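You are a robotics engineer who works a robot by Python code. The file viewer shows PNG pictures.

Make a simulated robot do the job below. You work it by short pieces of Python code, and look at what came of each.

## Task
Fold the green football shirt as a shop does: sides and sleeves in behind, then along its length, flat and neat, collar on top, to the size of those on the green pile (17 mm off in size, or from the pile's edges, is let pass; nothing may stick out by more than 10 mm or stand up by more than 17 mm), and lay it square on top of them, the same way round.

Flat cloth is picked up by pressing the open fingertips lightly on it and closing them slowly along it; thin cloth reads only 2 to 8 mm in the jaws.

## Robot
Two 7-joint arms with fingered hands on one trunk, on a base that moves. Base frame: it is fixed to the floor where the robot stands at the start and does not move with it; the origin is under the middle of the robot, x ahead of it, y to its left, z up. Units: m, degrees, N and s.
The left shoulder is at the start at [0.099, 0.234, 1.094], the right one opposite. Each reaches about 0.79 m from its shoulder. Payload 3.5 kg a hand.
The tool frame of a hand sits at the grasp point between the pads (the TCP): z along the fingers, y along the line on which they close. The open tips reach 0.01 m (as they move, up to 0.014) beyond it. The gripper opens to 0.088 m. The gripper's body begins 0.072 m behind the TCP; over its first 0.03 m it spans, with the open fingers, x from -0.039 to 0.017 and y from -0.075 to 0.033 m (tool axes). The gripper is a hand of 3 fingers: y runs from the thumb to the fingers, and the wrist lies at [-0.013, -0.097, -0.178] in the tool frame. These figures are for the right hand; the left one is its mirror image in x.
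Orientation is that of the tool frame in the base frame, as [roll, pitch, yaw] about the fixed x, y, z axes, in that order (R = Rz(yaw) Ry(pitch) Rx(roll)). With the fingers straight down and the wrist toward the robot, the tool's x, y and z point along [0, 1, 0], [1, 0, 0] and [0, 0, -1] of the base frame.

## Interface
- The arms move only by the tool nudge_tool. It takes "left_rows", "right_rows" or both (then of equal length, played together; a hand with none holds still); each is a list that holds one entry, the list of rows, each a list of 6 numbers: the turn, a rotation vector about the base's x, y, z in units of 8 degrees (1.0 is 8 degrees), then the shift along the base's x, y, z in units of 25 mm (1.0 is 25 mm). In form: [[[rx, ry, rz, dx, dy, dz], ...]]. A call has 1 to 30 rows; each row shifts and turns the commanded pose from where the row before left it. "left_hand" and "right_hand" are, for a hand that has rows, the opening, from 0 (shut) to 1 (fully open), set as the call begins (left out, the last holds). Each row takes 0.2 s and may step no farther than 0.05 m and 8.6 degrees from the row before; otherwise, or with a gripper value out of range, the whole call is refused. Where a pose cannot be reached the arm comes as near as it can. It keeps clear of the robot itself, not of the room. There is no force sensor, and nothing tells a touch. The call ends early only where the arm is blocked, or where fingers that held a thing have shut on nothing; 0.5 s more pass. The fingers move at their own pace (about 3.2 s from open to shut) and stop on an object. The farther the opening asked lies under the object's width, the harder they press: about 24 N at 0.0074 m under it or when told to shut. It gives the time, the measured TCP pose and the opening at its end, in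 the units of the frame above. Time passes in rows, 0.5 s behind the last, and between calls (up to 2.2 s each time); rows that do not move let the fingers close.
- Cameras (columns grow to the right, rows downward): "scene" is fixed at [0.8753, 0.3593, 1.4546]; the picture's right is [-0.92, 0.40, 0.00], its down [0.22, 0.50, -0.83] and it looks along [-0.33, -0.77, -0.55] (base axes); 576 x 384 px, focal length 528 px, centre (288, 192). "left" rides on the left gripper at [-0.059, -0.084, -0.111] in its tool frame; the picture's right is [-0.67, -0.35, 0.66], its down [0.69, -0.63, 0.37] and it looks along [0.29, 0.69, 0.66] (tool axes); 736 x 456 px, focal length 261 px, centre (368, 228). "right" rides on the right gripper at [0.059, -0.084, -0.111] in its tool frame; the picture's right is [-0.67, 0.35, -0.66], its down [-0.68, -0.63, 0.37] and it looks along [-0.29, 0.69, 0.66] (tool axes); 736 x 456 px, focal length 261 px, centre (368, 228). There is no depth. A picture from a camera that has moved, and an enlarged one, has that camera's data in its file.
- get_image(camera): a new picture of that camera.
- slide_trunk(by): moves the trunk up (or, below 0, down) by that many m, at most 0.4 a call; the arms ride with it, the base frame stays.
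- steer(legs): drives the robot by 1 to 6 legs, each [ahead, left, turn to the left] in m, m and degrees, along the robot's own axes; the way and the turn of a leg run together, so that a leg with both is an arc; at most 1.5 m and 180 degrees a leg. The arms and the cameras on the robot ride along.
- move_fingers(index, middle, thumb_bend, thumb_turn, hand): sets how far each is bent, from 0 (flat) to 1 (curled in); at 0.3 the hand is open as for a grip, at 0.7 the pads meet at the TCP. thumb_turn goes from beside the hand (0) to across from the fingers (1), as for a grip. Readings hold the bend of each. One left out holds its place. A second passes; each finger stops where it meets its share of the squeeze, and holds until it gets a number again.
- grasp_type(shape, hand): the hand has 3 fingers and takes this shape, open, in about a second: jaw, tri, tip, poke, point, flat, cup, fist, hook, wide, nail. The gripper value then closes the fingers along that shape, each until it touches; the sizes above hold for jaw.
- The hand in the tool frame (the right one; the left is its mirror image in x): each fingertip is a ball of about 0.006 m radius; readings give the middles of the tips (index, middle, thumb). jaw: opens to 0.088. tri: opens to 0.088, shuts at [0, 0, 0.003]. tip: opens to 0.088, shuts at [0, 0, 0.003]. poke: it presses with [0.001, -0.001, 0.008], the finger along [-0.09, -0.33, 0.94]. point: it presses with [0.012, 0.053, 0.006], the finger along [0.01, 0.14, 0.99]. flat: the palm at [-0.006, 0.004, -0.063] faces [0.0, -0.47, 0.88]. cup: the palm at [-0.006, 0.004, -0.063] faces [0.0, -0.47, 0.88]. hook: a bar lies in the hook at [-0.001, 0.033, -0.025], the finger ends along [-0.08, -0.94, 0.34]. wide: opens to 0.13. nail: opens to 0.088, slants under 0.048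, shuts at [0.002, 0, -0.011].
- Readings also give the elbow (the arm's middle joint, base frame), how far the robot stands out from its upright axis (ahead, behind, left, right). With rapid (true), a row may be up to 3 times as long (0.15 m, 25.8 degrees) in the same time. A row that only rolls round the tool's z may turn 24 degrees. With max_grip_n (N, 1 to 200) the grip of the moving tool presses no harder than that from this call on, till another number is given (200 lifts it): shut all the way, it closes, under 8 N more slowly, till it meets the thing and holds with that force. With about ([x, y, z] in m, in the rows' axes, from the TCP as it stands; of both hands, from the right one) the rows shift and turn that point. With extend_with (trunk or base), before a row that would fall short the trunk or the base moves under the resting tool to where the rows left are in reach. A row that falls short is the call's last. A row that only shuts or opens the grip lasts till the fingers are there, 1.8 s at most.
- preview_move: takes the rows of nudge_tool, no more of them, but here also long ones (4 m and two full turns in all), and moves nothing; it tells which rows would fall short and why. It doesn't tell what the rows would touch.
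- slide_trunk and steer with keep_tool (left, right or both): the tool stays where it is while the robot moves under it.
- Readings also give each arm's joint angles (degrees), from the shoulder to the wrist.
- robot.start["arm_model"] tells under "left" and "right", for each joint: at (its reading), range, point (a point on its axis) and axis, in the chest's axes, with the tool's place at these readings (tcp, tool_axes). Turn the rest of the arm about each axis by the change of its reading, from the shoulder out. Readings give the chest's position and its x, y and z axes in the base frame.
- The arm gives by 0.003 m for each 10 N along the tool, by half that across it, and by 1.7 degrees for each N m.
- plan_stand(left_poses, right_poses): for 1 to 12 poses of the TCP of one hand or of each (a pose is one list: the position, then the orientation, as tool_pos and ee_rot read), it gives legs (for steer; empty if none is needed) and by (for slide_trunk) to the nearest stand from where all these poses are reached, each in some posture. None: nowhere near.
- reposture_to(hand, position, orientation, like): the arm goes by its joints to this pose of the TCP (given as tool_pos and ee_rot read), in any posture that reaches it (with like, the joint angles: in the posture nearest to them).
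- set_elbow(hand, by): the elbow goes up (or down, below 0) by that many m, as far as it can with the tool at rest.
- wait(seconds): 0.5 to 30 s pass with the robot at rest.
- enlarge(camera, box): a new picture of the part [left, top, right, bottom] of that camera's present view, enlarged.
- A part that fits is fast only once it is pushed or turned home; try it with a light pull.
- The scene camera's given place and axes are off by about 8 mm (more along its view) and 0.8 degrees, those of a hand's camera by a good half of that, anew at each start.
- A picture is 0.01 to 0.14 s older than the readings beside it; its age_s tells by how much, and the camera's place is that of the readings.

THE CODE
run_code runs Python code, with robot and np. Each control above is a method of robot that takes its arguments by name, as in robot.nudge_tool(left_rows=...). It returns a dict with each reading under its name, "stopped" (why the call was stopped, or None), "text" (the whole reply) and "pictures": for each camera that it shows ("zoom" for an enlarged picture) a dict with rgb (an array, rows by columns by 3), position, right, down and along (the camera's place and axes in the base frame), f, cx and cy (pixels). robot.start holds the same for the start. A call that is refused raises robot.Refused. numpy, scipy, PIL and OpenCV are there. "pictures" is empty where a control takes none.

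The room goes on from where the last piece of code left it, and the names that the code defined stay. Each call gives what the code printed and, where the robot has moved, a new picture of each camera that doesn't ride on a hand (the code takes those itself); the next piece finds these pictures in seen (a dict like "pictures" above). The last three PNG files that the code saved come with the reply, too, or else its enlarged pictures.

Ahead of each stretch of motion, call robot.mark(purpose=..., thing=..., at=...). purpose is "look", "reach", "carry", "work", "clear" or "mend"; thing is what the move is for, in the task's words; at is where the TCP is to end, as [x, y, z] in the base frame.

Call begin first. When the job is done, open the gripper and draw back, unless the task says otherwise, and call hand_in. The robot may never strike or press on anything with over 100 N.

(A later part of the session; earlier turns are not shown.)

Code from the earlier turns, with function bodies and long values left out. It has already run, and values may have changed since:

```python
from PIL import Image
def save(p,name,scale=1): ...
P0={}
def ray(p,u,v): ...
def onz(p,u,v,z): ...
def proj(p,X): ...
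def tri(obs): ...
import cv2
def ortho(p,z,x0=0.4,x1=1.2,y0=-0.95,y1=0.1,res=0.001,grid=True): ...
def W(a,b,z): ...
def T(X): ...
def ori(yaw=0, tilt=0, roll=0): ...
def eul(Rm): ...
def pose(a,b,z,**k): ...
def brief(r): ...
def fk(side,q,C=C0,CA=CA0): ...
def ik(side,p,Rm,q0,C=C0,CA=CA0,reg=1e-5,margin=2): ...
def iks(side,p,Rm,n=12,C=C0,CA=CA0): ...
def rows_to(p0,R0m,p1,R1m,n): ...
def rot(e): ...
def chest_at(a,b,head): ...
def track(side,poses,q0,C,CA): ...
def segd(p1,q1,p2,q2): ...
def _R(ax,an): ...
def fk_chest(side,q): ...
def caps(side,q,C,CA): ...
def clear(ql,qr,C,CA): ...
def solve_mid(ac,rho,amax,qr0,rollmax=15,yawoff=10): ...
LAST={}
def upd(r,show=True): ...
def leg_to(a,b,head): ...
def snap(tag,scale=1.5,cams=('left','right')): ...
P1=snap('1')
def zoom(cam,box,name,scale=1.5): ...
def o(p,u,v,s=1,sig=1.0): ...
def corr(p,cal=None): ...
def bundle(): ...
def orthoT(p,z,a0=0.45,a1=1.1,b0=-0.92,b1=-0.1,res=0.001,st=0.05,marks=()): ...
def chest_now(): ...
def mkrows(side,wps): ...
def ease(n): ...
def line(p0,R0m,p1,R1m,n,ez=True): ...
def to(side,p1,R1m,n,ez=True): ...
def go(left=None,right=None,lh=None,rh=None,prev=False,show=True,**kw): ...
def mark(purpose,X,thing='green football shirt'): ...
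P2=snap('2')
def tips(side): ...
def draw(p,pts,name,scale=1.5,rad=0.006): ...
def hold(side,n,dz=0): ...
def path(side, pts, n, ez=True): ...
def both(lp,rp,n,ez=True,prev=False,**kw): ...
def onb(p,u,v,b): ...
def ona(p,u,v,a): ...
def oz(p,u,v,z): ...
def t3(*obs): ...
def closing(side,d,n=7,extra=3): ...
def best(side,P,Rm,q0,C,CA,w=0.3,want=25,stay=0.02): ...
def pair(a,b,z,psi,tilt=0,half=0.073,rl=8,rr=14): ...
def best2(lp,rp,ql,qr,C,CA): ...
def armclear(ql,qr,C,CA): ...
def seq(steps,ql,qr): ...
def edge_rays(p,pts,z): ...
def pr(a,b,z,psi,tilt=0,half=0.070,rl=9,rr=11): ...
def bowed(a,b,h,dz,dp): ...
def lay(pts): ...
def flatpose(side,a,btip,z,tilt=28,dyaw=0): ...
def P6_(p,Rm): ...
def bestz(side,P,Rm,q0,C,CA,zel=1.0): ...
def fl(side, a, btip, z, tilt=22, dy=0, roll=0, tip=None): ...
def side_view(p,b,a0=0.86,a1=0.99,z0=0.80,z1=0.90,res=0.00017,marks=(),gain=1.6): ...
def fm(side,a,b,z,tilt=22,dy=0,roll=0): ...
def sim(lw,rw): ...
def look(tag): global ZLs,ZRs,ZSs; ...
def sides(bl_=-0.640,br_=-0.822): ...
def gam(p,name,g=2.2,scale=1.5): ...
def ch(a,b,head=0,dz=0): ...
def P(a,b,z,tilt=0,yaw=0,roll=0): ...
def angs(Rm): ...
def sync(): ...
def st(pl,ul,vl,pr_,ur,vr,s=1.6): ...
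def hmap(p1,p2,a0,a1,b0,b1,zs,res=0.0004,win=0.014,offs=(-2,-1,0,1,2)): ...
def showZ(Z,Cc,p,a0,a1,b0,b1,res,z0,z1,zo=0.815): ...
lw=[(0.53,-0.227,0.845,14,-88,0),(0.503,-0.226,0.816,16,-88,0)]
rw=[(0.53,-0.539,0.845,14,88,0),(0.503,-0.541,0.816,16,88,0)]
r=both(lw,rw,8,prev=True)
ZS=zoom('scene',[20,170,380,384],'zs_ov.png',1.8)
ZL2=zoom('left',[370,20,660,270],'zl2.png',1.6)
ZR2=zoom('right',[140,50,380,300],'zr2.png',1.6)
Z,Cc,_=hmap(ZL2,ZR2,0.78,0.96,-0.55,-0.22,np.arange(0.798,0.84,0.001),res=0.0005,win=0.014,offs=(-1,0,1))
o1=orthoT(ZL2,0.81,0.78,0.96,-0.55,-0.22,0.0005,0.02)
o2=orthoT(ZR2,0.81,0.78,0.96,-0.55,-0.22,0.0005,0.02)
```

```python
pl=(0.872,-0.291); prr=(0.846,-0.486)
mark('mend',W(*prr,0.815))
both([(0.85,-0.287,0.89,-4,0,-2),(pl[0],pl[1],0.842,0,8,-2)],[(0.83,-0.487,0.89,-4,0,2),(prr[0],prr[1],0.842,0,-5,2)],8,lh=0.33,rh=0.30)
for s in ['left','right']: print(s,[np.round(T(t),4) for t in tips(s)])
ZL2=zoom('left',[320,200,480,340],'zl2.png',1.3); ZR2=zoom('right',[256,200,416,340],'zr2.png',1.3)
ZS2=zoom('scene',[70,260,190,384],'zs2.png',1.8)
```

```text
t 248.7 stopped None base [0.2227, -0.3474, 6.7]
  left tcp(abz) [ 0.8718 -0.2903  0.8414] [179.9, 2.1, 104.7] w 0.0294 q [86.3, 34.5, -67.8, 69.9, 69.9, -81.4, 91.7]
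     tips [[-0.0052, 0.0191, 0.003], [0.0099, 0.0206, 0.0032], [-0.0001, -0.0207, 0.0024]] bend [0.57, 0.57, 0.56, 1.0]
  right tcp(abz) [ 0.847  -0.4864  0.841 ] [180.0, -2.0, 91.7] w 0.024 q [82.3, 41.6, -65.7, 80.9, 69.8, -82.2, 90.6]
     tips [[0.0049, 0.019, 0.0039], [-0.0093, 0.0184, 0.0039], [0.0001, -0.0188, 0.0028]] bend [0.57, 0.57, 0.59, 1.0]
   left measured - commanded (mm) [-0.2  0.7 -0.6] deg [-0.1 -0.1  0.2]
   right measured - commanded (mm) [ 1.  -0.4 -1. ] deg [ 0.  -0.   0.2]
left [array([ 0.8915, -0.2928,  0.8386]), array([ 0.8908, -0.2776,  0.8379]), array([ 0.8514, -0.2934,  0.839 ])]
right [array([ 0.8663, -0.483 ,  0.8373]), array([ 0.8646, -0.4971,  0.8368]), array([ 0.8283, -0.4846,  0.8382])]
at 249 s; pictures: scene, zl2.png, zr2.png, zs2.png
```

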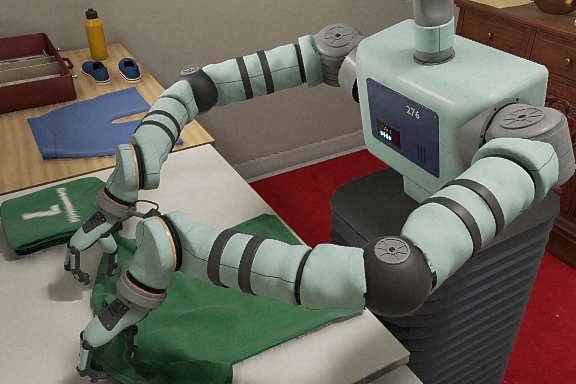

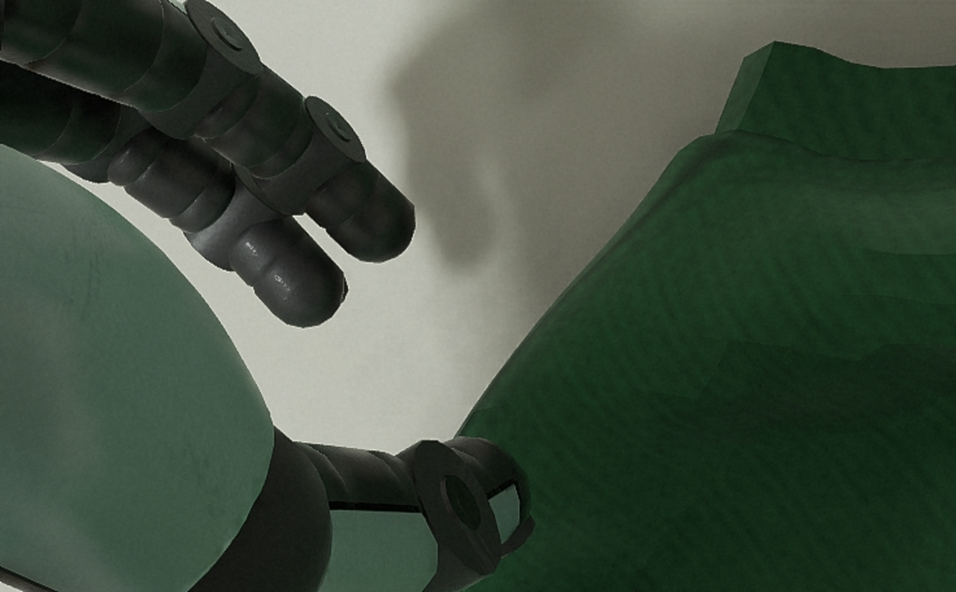

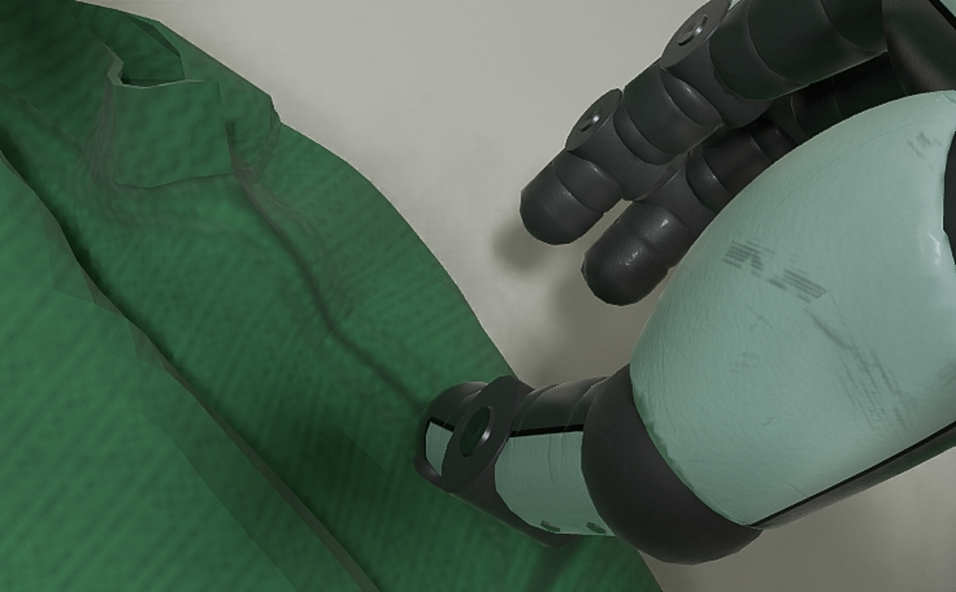

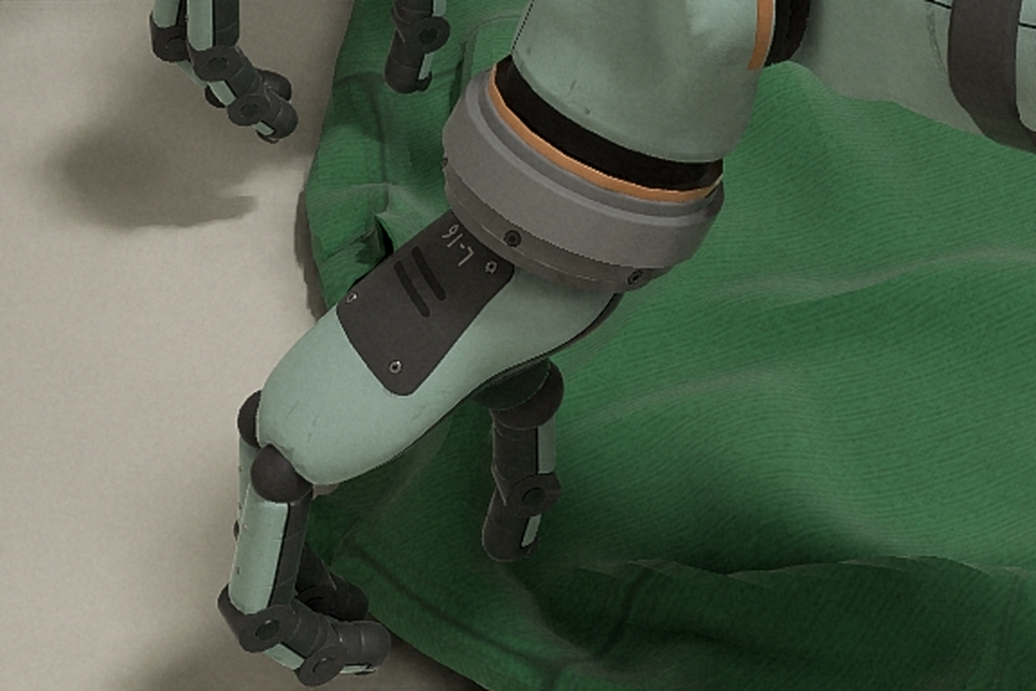

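```python
both([(pl[0]-0.001,pl[1],0.8115,0,8,-2)],[(prr[0]-0.002,prr[1],0.8135,0,-5,2)],4,show=False)
go(left=hold('left',7),right=hold('right',7),lh=0,rh=0,show=False)
mark('mend',W(0.90,-0.487,0.83))
both([(0.875,-0.289,0.83,-2,10,-2),(0.895,-0.283,0.835,-8,15,-2)],[(0.852,-0.486,0.835,-2,-7,2),(0.90,-0.487,0.835,-8,-15,2)],8)
S=snap('yk',1.5)
ZS=zoom('scene',[20,170,380,384],'zs_ov.png',1.8)
```

```text
t 254.8 stopped None base [0.2226, -0.3474, 6.7]
  left tcp(abz) [ 0.8955 -0.2826  0.8341] [-171.9, 2.1, 111.9] w 0.0 q [89.3, 26.1, -64.5, 48.3, 78.2, -83.1, 83.8]
     tips [[-0.0049, -0.0007, 0.003], [0.01, 0.0004, 0.0031], [0.002, -0.0092, 0.0029]] bend [0.71, 0.71, 0.7, 1.0]
  right tcp(abz) [ 0.9014 -0.4871  0.8343] [-172.1, -2.1, 81.5] w 0.0 q [88.5, 27.4, -62.9, 47.6, 77.5, -81.9, 80.2]
     tips [[0.0058, 0.0007, 0.0035], [-0.0078, 0.002, 0.0036], [-0.0012, -0.0036, 0.0022]] bend [0.7, 0.71, 0.7, 1.0]
   left measured - commanded (mm) [ 0.5  0.4 -0.9] deg [-0.1  0.   0.1]
   right measured - commanded (mm) [ 1.4 -0.1 -0.7] deg [ 0.1 -0.1  0.3]
at 255 s; pictures: scene, left_yk.png, right_yk.png, zs_ov.png
```

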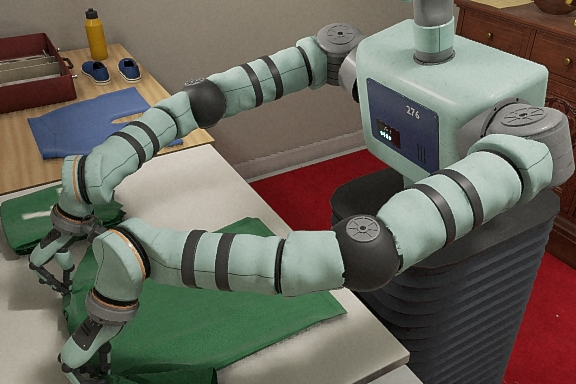

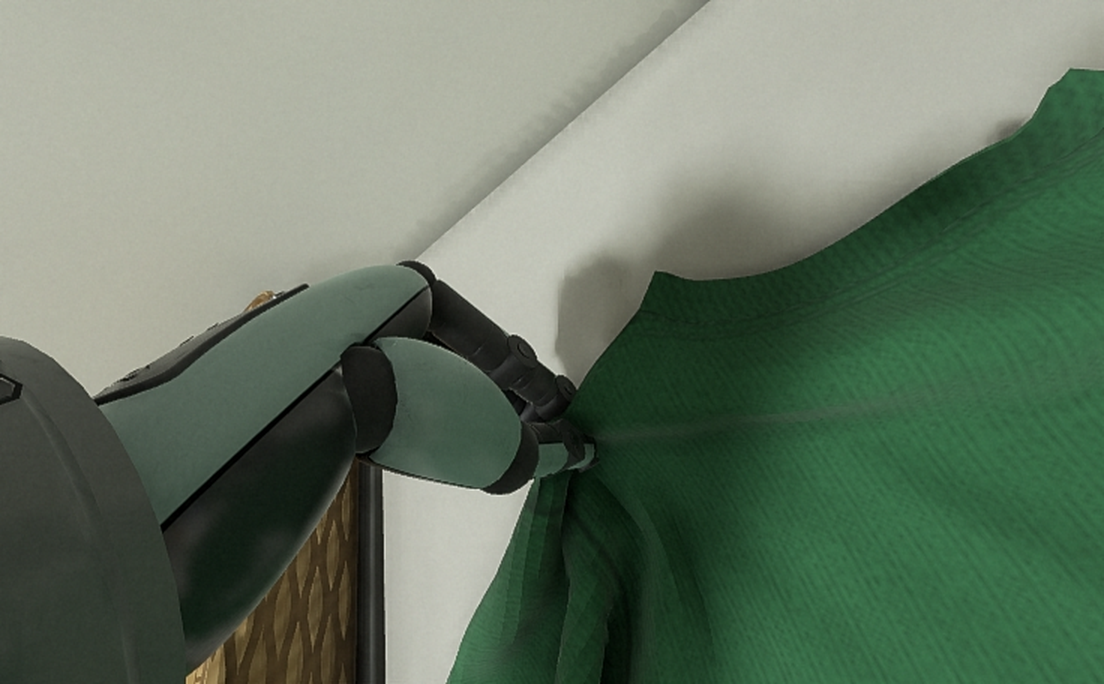

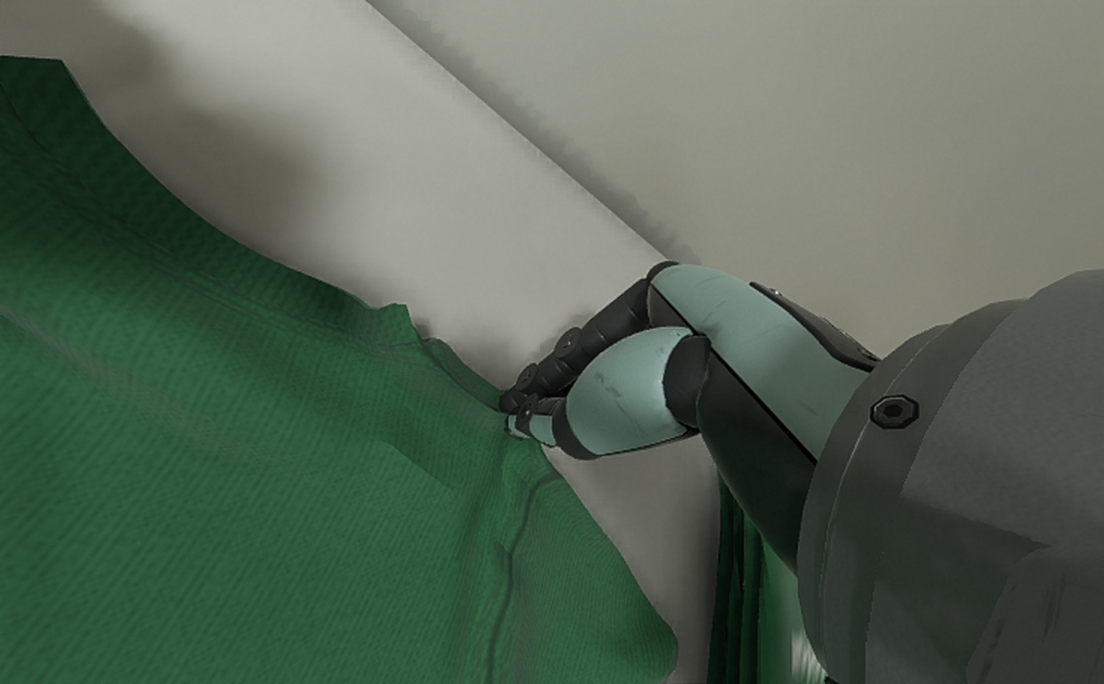

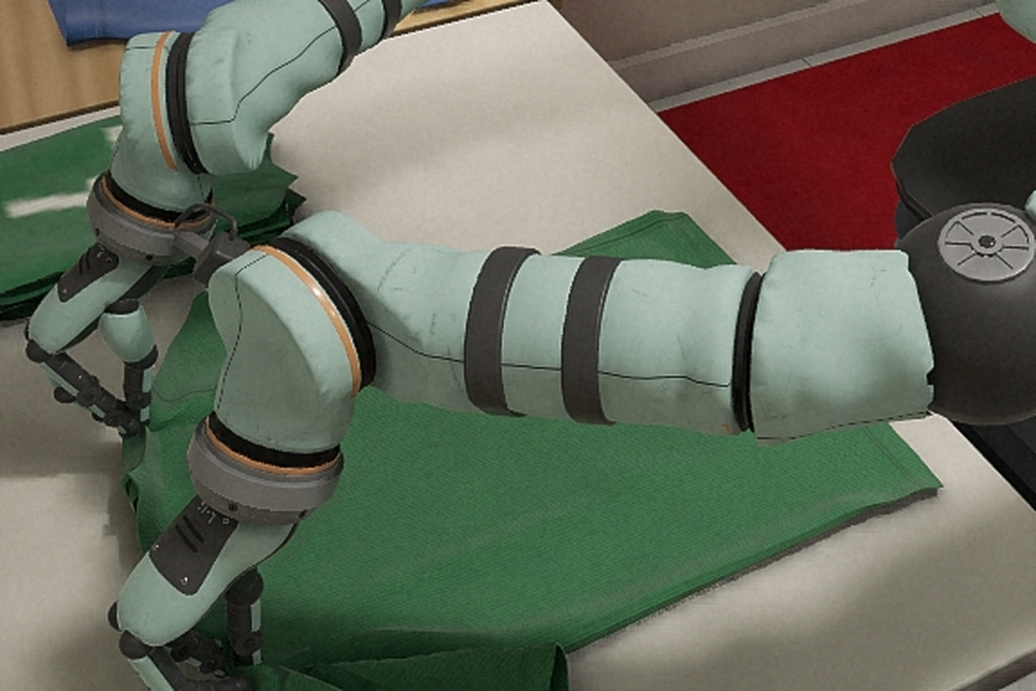

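```python
print('L collar',st(S['left'],655,272,S['right'],62,62,1.5)); print('R collar',st(S['left'],1072,70,S['right'],405,305,1.5))
print('hem L',np.round(oz(ZS,942/1.8,487/1.8,0.803),3),'hem R',np.round(oz(ZS,655/1.8,211/1.8,0.803),3),np.round(oz(ZS,688/1.8,214/1.8,0.803),3))
ZR2=zoom('right',[230,170,390,330],'zr2.png',1.3)
ZS2=zoom('scene',[40,260,120,340],'zs2.png',1.8)
```

```text
L collar (array([ 0.9209, -0.3349,  0.8473]), [[0.1, 0.2], [0.1, -0.3]])
R collar (array([ 0.91  , -0.426 ,  0.8457]), [[0.8, 0.9], [0.3, -0.7]])
hem L [ 0.508 -0.233  0.803] hem R [ 0.531 -0.557  0.803] [ 0.512 -0.542  0.803]
at 255 s; pictures: zr2.png, zs2.png
```

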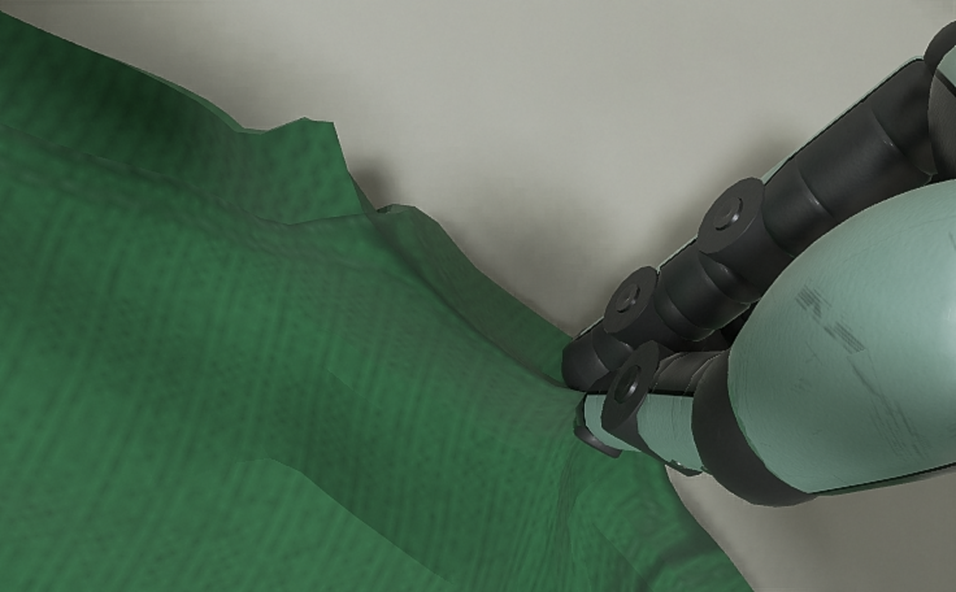

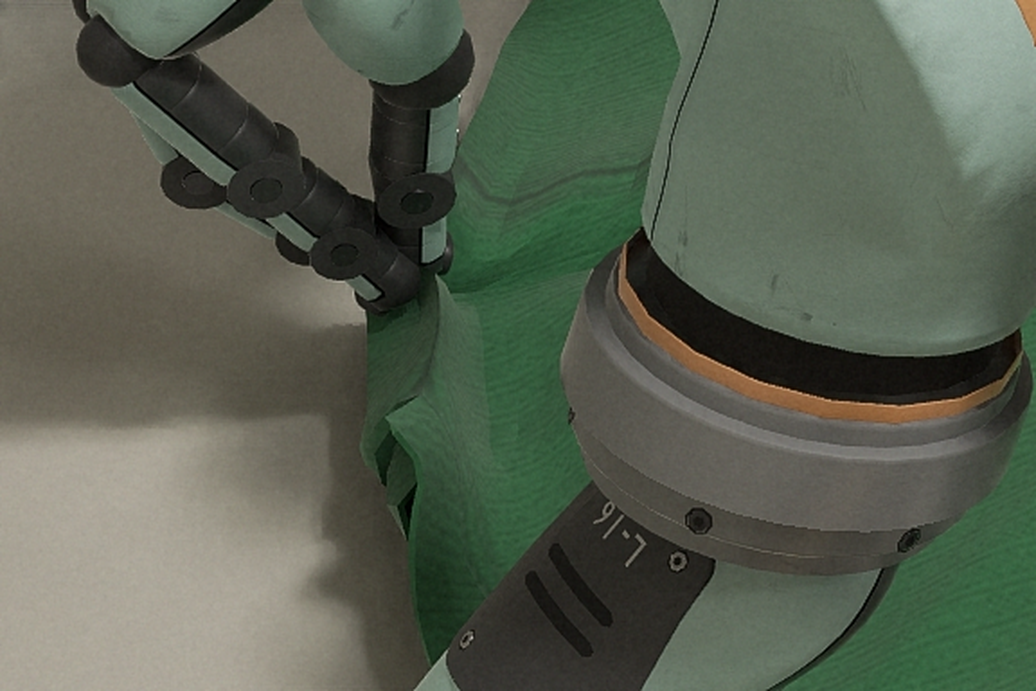

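```python
lw=[(0.902,-0.281,0.816,-10,15,-2)]; rw=[(0.908,-0.489,0.816,-10,-15,2)]
r=both(lw+[(0.916,-0.278,0.824,-5,15,-2)],rw+[(0.922,-0.492,0.824,-5,-15,2)],8,prev=True)
if 'every row is in reach' in r['text']:
    both(lw,rw,4,show=False)
    mark('clear',W(0.92,-0.492,0.87))
    both([(0.916,-0.278,0.824,-5,15,-2)],[(0.922,-0.492,0.824,-5,-15,2)],5,lh=0.36,rh=0.36,show=False)
    both([(0.918,-0.277,0.865,0,12,-2),(0.86,-0.27,0.94,-2,5,0),(0.72,-0.26,0.99,-10,0,0)],[(0.923,-0.493,0.865,0,-12,2),(0.86,-0.50,0.94,-2,-5,0),(0.72,-0.505,0.99,-10,0,0)],12)
    S=snap('ov4',1.5)
    ZS=zoom('scene',[20,170,380,384],'zs_ov.png',1.8)
```

```text
every row is in reach
left fingertips at the last pose, as now bent (base frame): [[0.942, -0.177, 0.822], [0.938, -0.163, 0.82], [0.932, -0.174, 0.821]]
right fingertips at the last pose, as now bent (base frame): [[0.974, -0.378, 0.821], [0.973, -0.392, 0.819], [0.969, -0.385, 0.822]]
t 261.5 stopped None base [0.2227, -0.3474, 6.7]
  left tcp(abz) [ 0.7198 -0.2589  0.9892] [-169.9, 0.0, 96.9] w 0.0307 q [98.5, 58.2, -63.8, 107.5, 109.2, -108.1, 105.6]
     tips [[-0.0052, 0.0215, 0.0035], [0.0092, 0.022, 0.0035], [0.0002, -0.0228, 0.0022]] bend [0.56, 0.56, 0.56, 1.0]
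  right tcp(abz) [ 0.7205 -0.5049  0.9889] [-170.1, -0.2, 96.5] w 0.0323 q [96.9, 60.1, -62.6, 108.2, 108.7, -107.2, 103.3]
     tips [[0.0046, 0.0221, 0.0037], [-0.0086, 0.0213, 0.0036], [0.0, -0.0239, 0.0037]] bend [0.55, 0.55, 0.55, 1.0]
   left measured - commanded (mm) [-0.2  1.1 -0.8] deg [-0.   0.1  0.4]
   right measured - commanded (mm) [ 0.5  0.1 -1.1] deg [ 0.2 -0.1 -0. ]
at 262 s; pictures: scene, left_ov4.png, right_ov4.png, zs_ov.png
```

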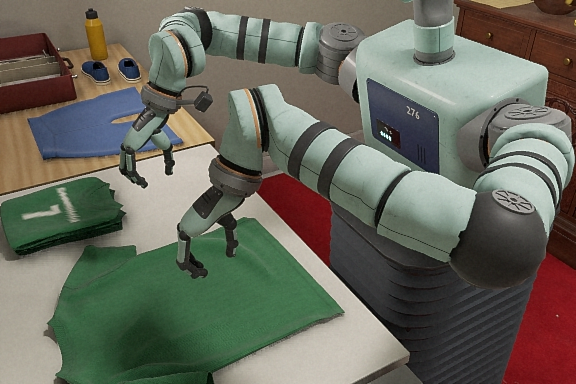

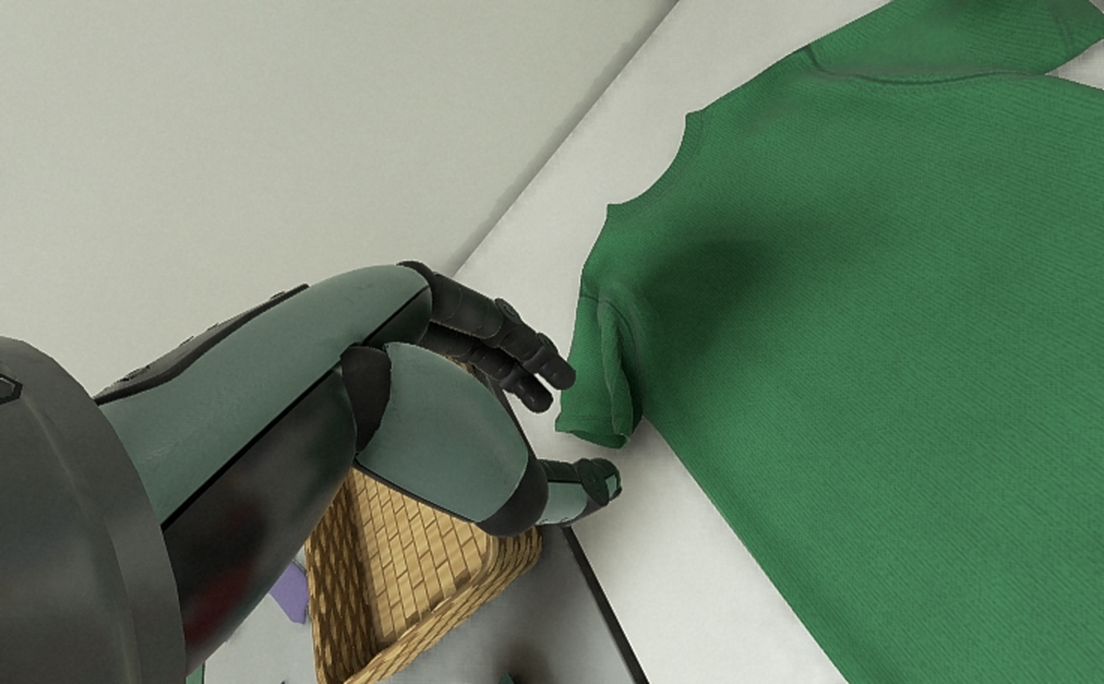

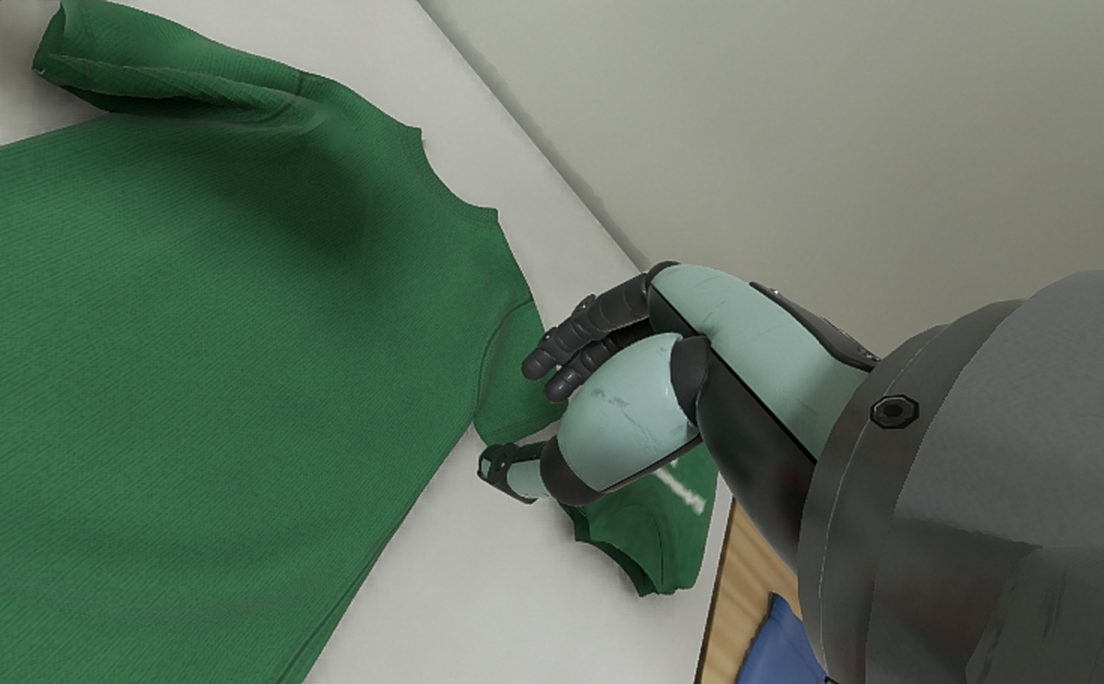

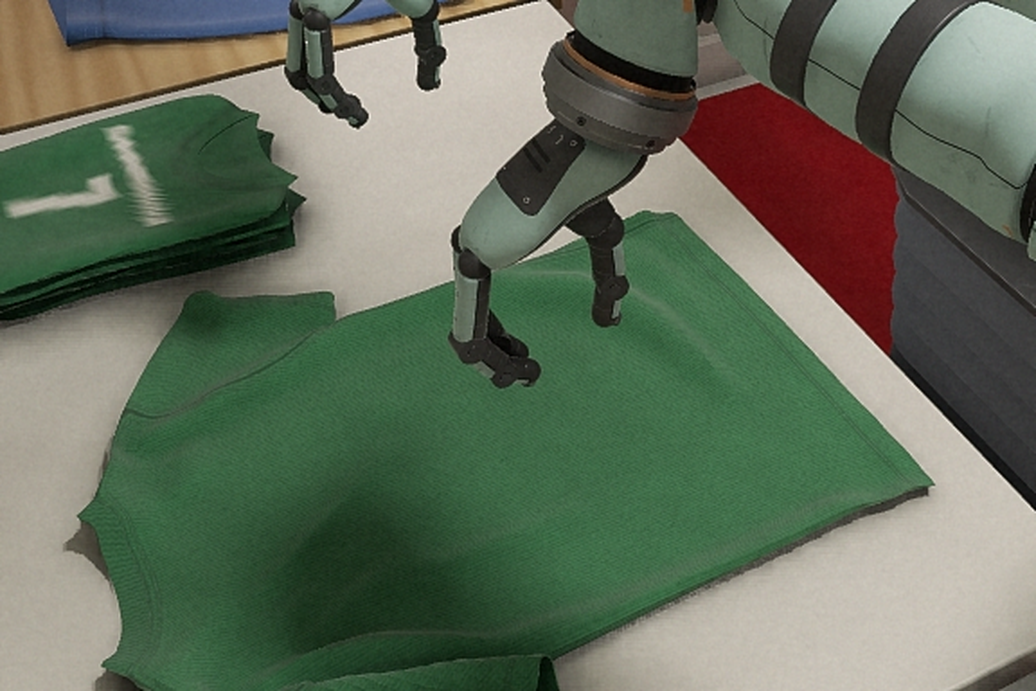

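```python
ZL2=zoom('left',[360,20,640,310],'zl2.png',1.6); ZR2=zoom('right',[0,0,380,300],'zr2.png',1.6)
im=np.hstack([orthoT(p,0.804,0.49,0.99,-0.66,-0.12,0.0008) for p in (S['left'],S['right'])])
im2=orthoT(ZS,0.804,0.49,0.99,-0.66,-0.12,0.0008)
ZS2=zoom('scene',[35,290,115,384],'tmp.png',1.8)
Image.fromarray(np.vstack([im,np.hstack([im2,cv2.resize(ZS2['rgb'],(im2.shape[1],im2.shape[0]))])])).save('o.png')
print('L collar',st(S['left'],607,205,S['right'],420,128,1.5)); print('R collar',st(S['left'],686,114,S['right'],497,209,1.5))
```

```text
L collar (array([ 0.9463, -0.3324,  0.8141]), [[0.2, 0.2], [0.2, -0.2]])
R collar (array([ 0.941 , -0.4318,  0.8229]), [[0.2, 0.2], [0.2, -0.2]])
at 262 s; pictures: zr2.png, tmp.png, o.png
```

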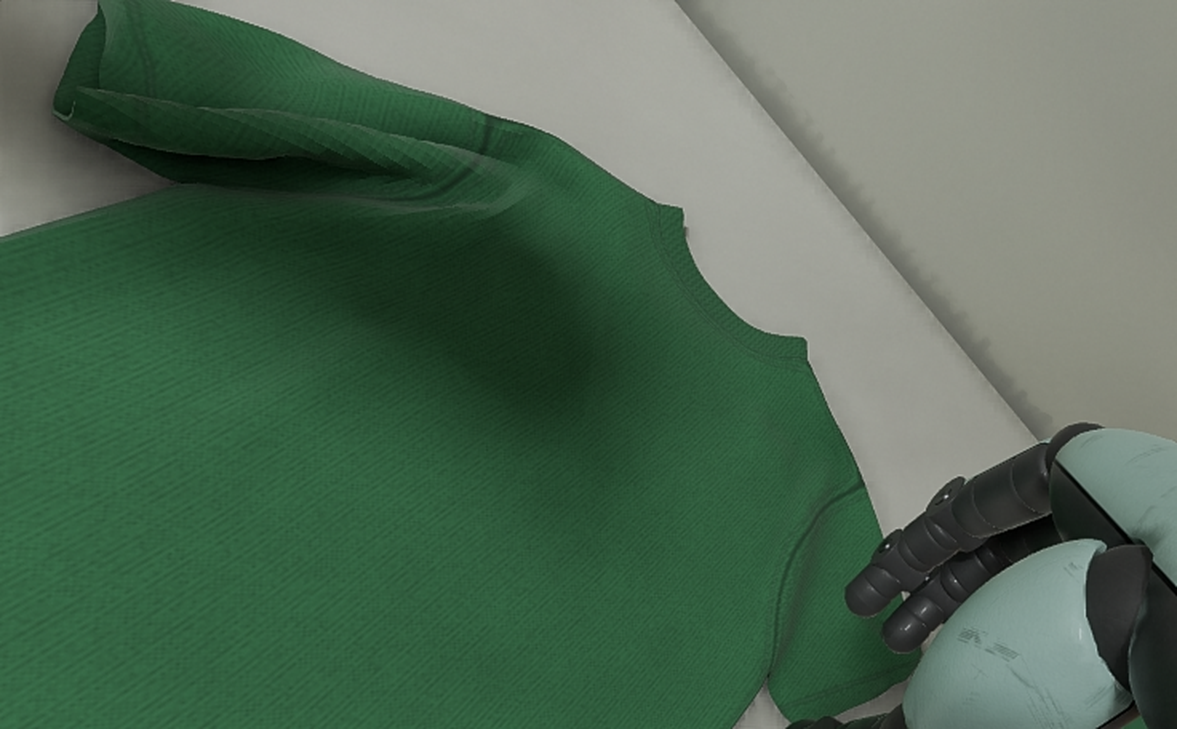

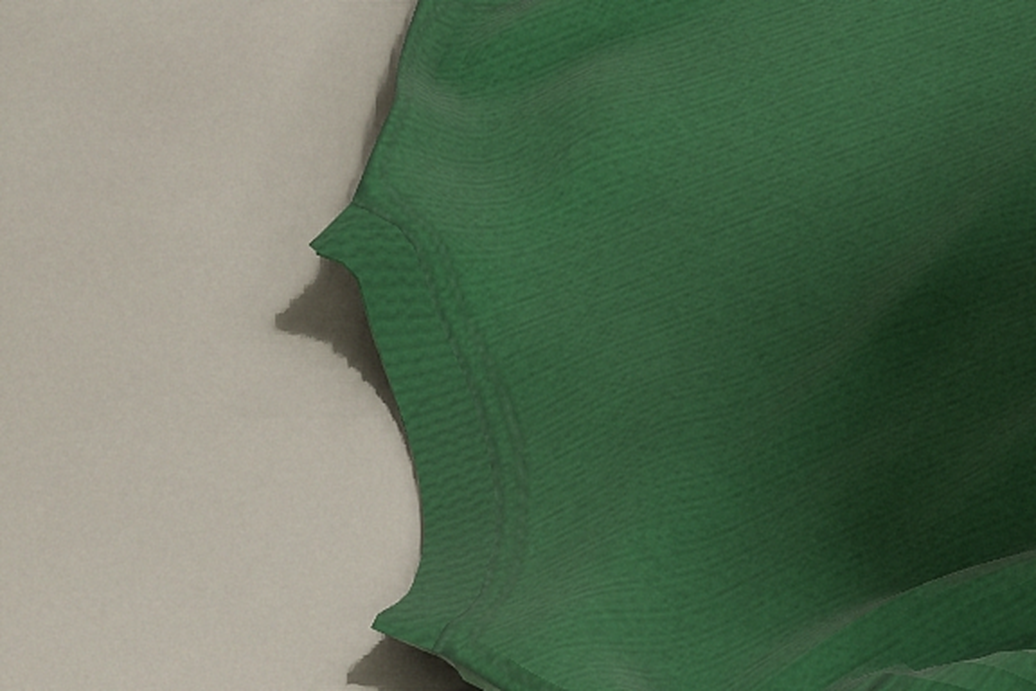

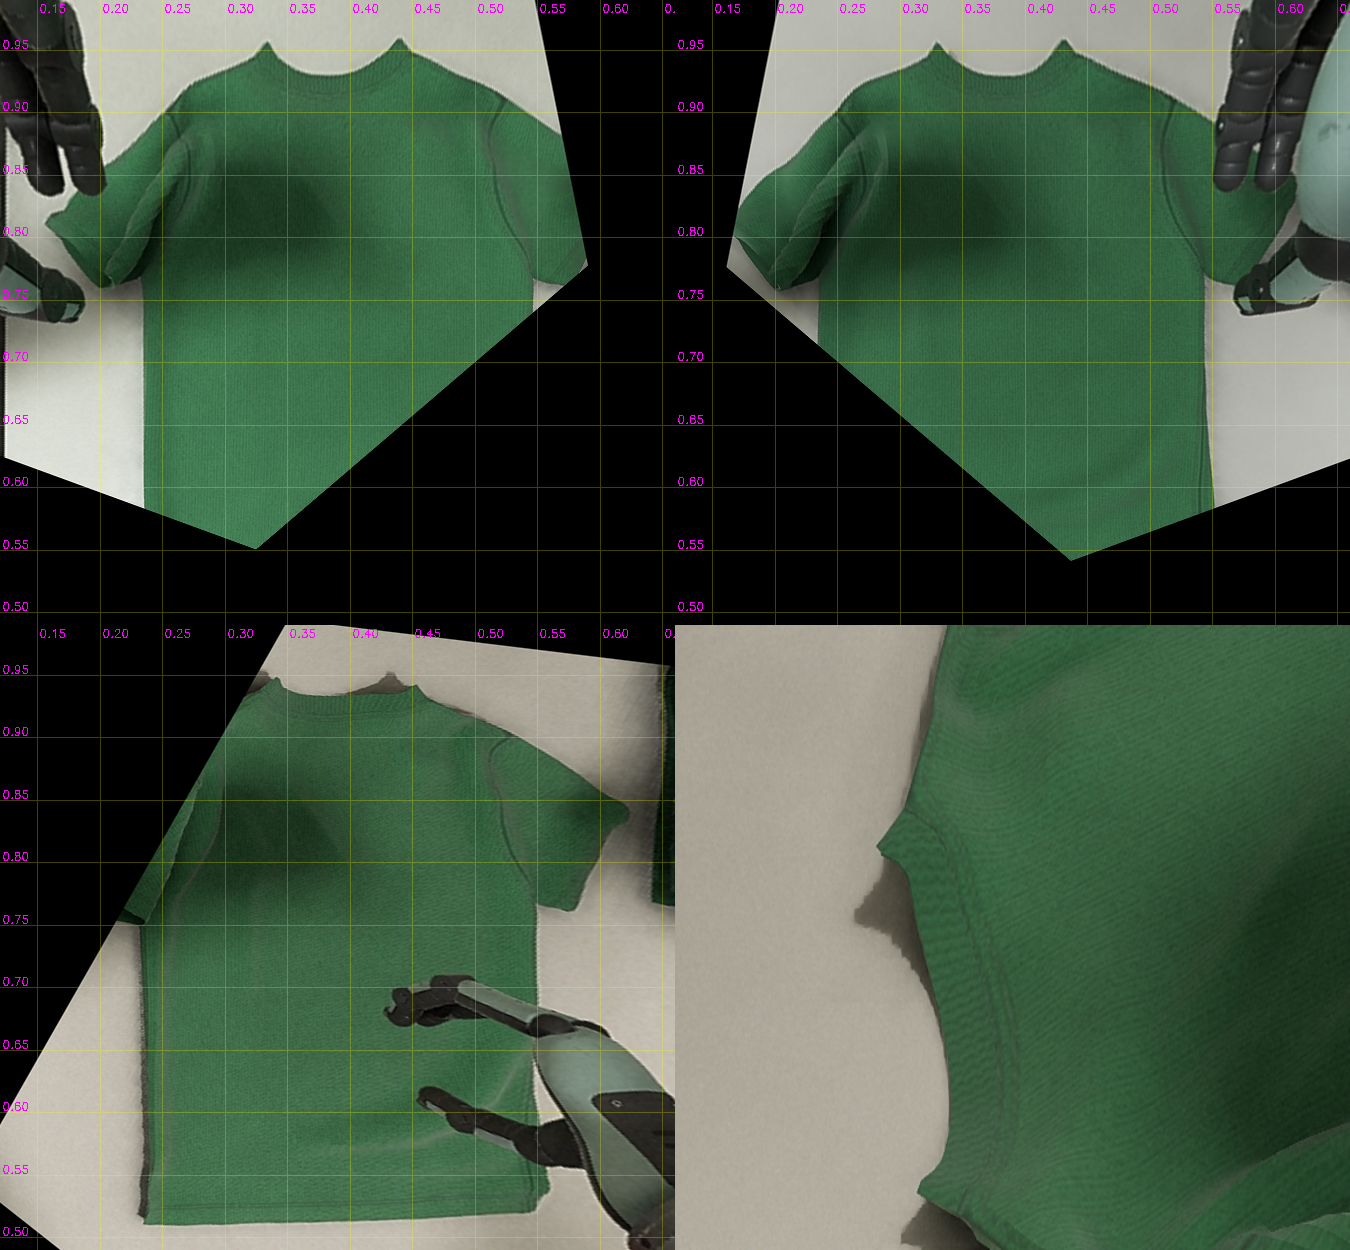

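```python
ZL3=zoom('left',[380,10,736,330],'tmp.png',1.6); ZR3=zoom('right',[0,40,380,380],'tmp.png',1.6)
Z,Cc,_=hmap(ZL3,ZR3,0.62,0.97,-0.58,-0.15,np.arange(0.797,0.835,0.001),res=0.0006,win=0.024,offs=(-1,0,1))
Image.fromarray(showZ(Z,Cc,ZR2,0.62,0.97,-0.58,-0.15,0.0006,0.797,0.83,zo=0.805)).save('o.png')
bs=np.arange(-0.26,-0.53,-0.03); print('    ',np.round(bs,2))
for a in np.arange(0.92,0.69,-0.03): print(round(a,2),' '.join('%.3f(%.1f)'%(Z[int((0.97-a)/0.0006),int((-0.15-b)/0.0006)],Cc[int((0.97-a)/0.0006),int((-0.15-b)/0.0006)]) for b in bs))
```

```text
[-0.26 -0.29 -0.32 -0.35 -0.38 -0.41 -0.44 -0.47 -0.5  -0.53]
0.92 0.811(0.4) 0.813(1.0) 0.810(0.9) 0.809(0.9) 0.806(1.0) 0.803(0.8) 0.822(0.9) 0.826(1.0) 0.817(1.0) 0.811(0.3)
0.89 0.814(0.8) 0.803(0.6) 0.802(0.4) 0.804(0.5) 0.828(0.6) 0.801(0.7) 0.803(0.5) 0.827(0.7) 0.821(0.7) 0.810(0.8)
0.86 0.807(0.5) 0.807(0.6) 0.802(0.7) 0.802(0.5) 0.801(0.7) 0.801(0.8) 0.801(0.7) 0.802(0.6) 0.813(0.3) 0.802(0.4)
0.83 0.802(0.6) 0.810(0.4) 0.803(0.4) 0.802(0.5) 0.804(0.4) 0.801(0.7) 0.802(0.8) 0.802(0.8) 0.813(0.8) 0.813(0.5)
0.8 0.810(0.5) 0.801(0.6) 0.803(0.5) 0.802(0.6) 0.802(0.5) 0.803(0.6) 0.801(0.8) 0.802(0.8) 0.802(0.6) 0.813(0.9)
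0.77 0.808(0.3) 0.801(0.7) 0.804(0.5) 0.801(0.8) 0.801(0.8) 0.802(0.8) 0.802(0.8) 0.802(0.8) 0.802(0.8) 0.811(0.7)
0.74 0.802(0.4) 0.801(0.8) 0.804(0.5) 0.801(0.9) 0.801(0.8) 0.802(0.8) 0.802(0.9) 0.802(0.9) 0.802(0.8) 0.810(0.2)
0.71 0.801(0.1) 0.801(0.9) 0.803(0.7) 0.801(0.9) 0.802(0.9) 0.802(0.9) 0.802(0.9) 0.802(0.8) 0.802(0.1) 0.797(0.0)
at 262 s; pictures: tmp.png, o.png
```

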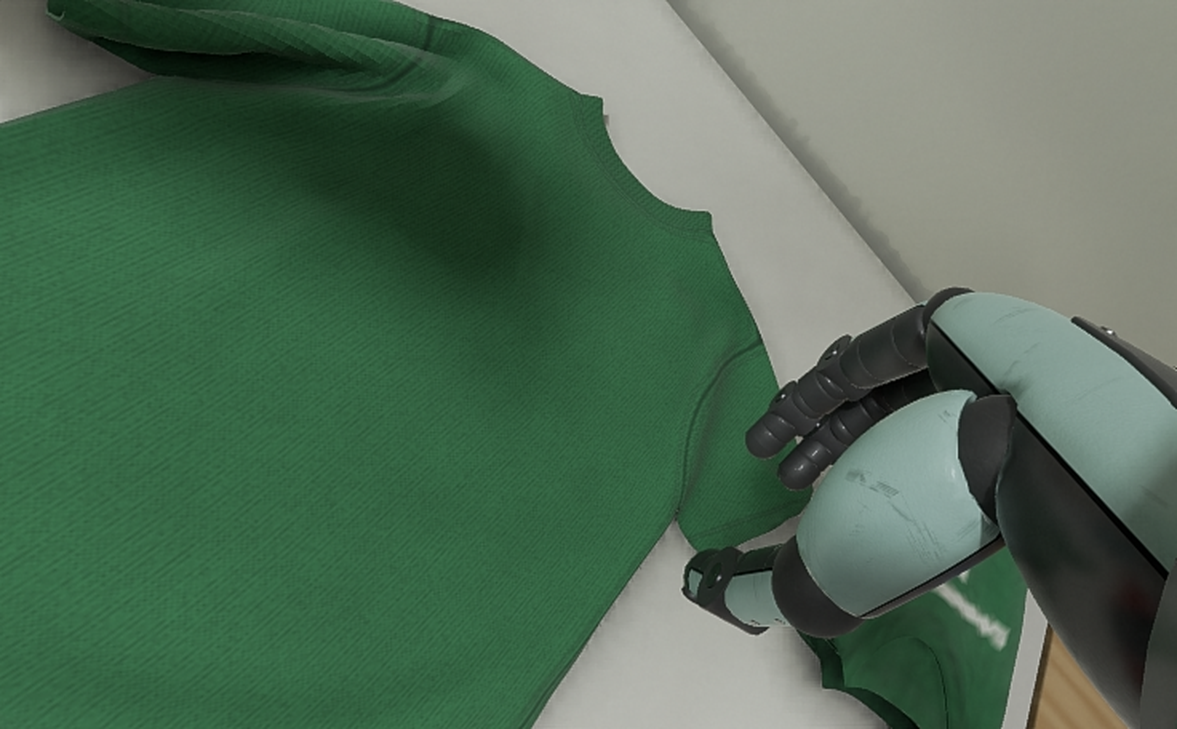

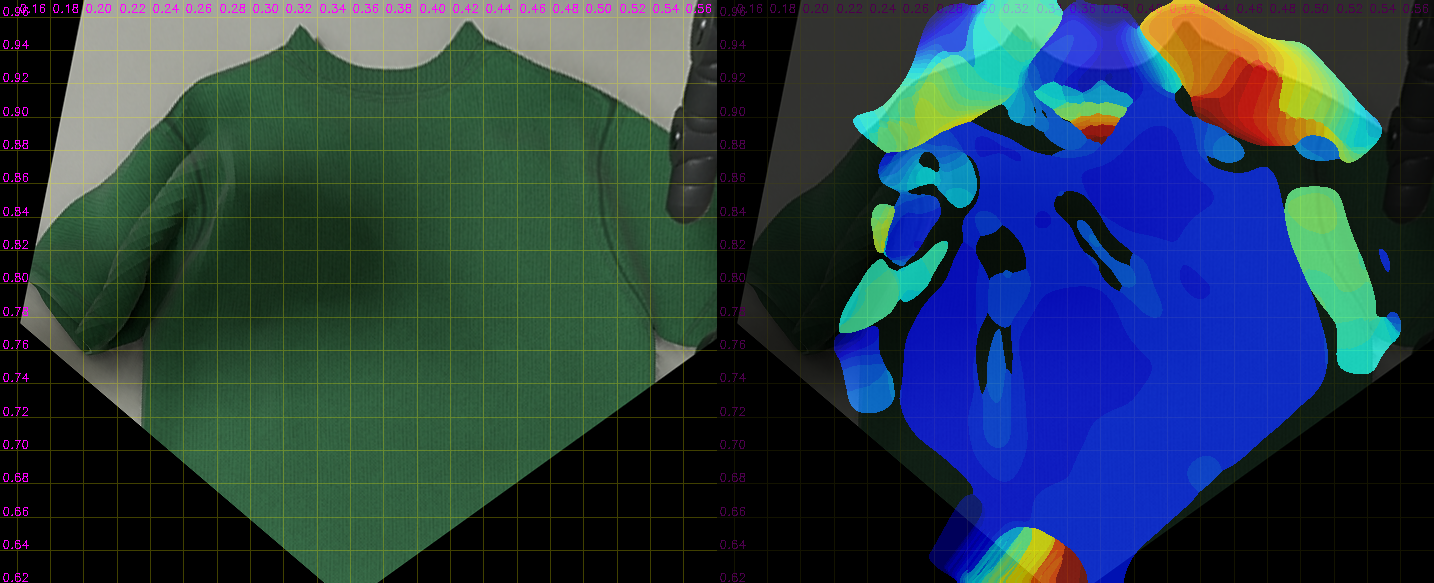

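```python
for k in ['P0','P1','P2','P4','P5']:
    P_=globals()[k]; print(k,{c:np.round(T(P_[c]['position']),2) for c in P_})
def rs(im,w): return cv2.resize(im,(w,int(im.shape[0]*w/im.shape[1])),interpolation=cv2.INTER_AREA)
Image.fromarray(np.vstack([np.hstack([P1['left']['rgb'],P1['right']['rgb']]),np.hstack([P2['left']['rgb'],P2['right']['rgb']])])).save('old.png')
Image.fromarray(cv2.resize(P0['scene']['rgb'][190:384,0:400],None,fx=3,fy=3,interpolation=cv2.INTER_CUBIC)).save('old2.png')
```

```text
P0 {'scene': array([0.91, 0.26, 1.45]), 'left': array([ 0.44, -0.09,  1.17]), 'right': array([ 0.29, -0.35,  1.23])}
P1 {'left': array([ 0.64, -0.43,  1.17]), 'right': array([ 0.52, -0.71,  1.23])}
P2 {'left': array([ 0.6 , -0.25,  0.99]), 'right': array([ 0.6 , -0.53,  0.99])}
P4 {'left': array([ 0.62, -0.26,  0.98]), 'right': array([ 0.62, -0.53,  0.98])}
P5 {'left': array([ 0.71, -0.26,  1.08]), 'right': array([ 0.72, -0.53,  1.08])}
at 262 s; pictures: old.png, old2.png
```

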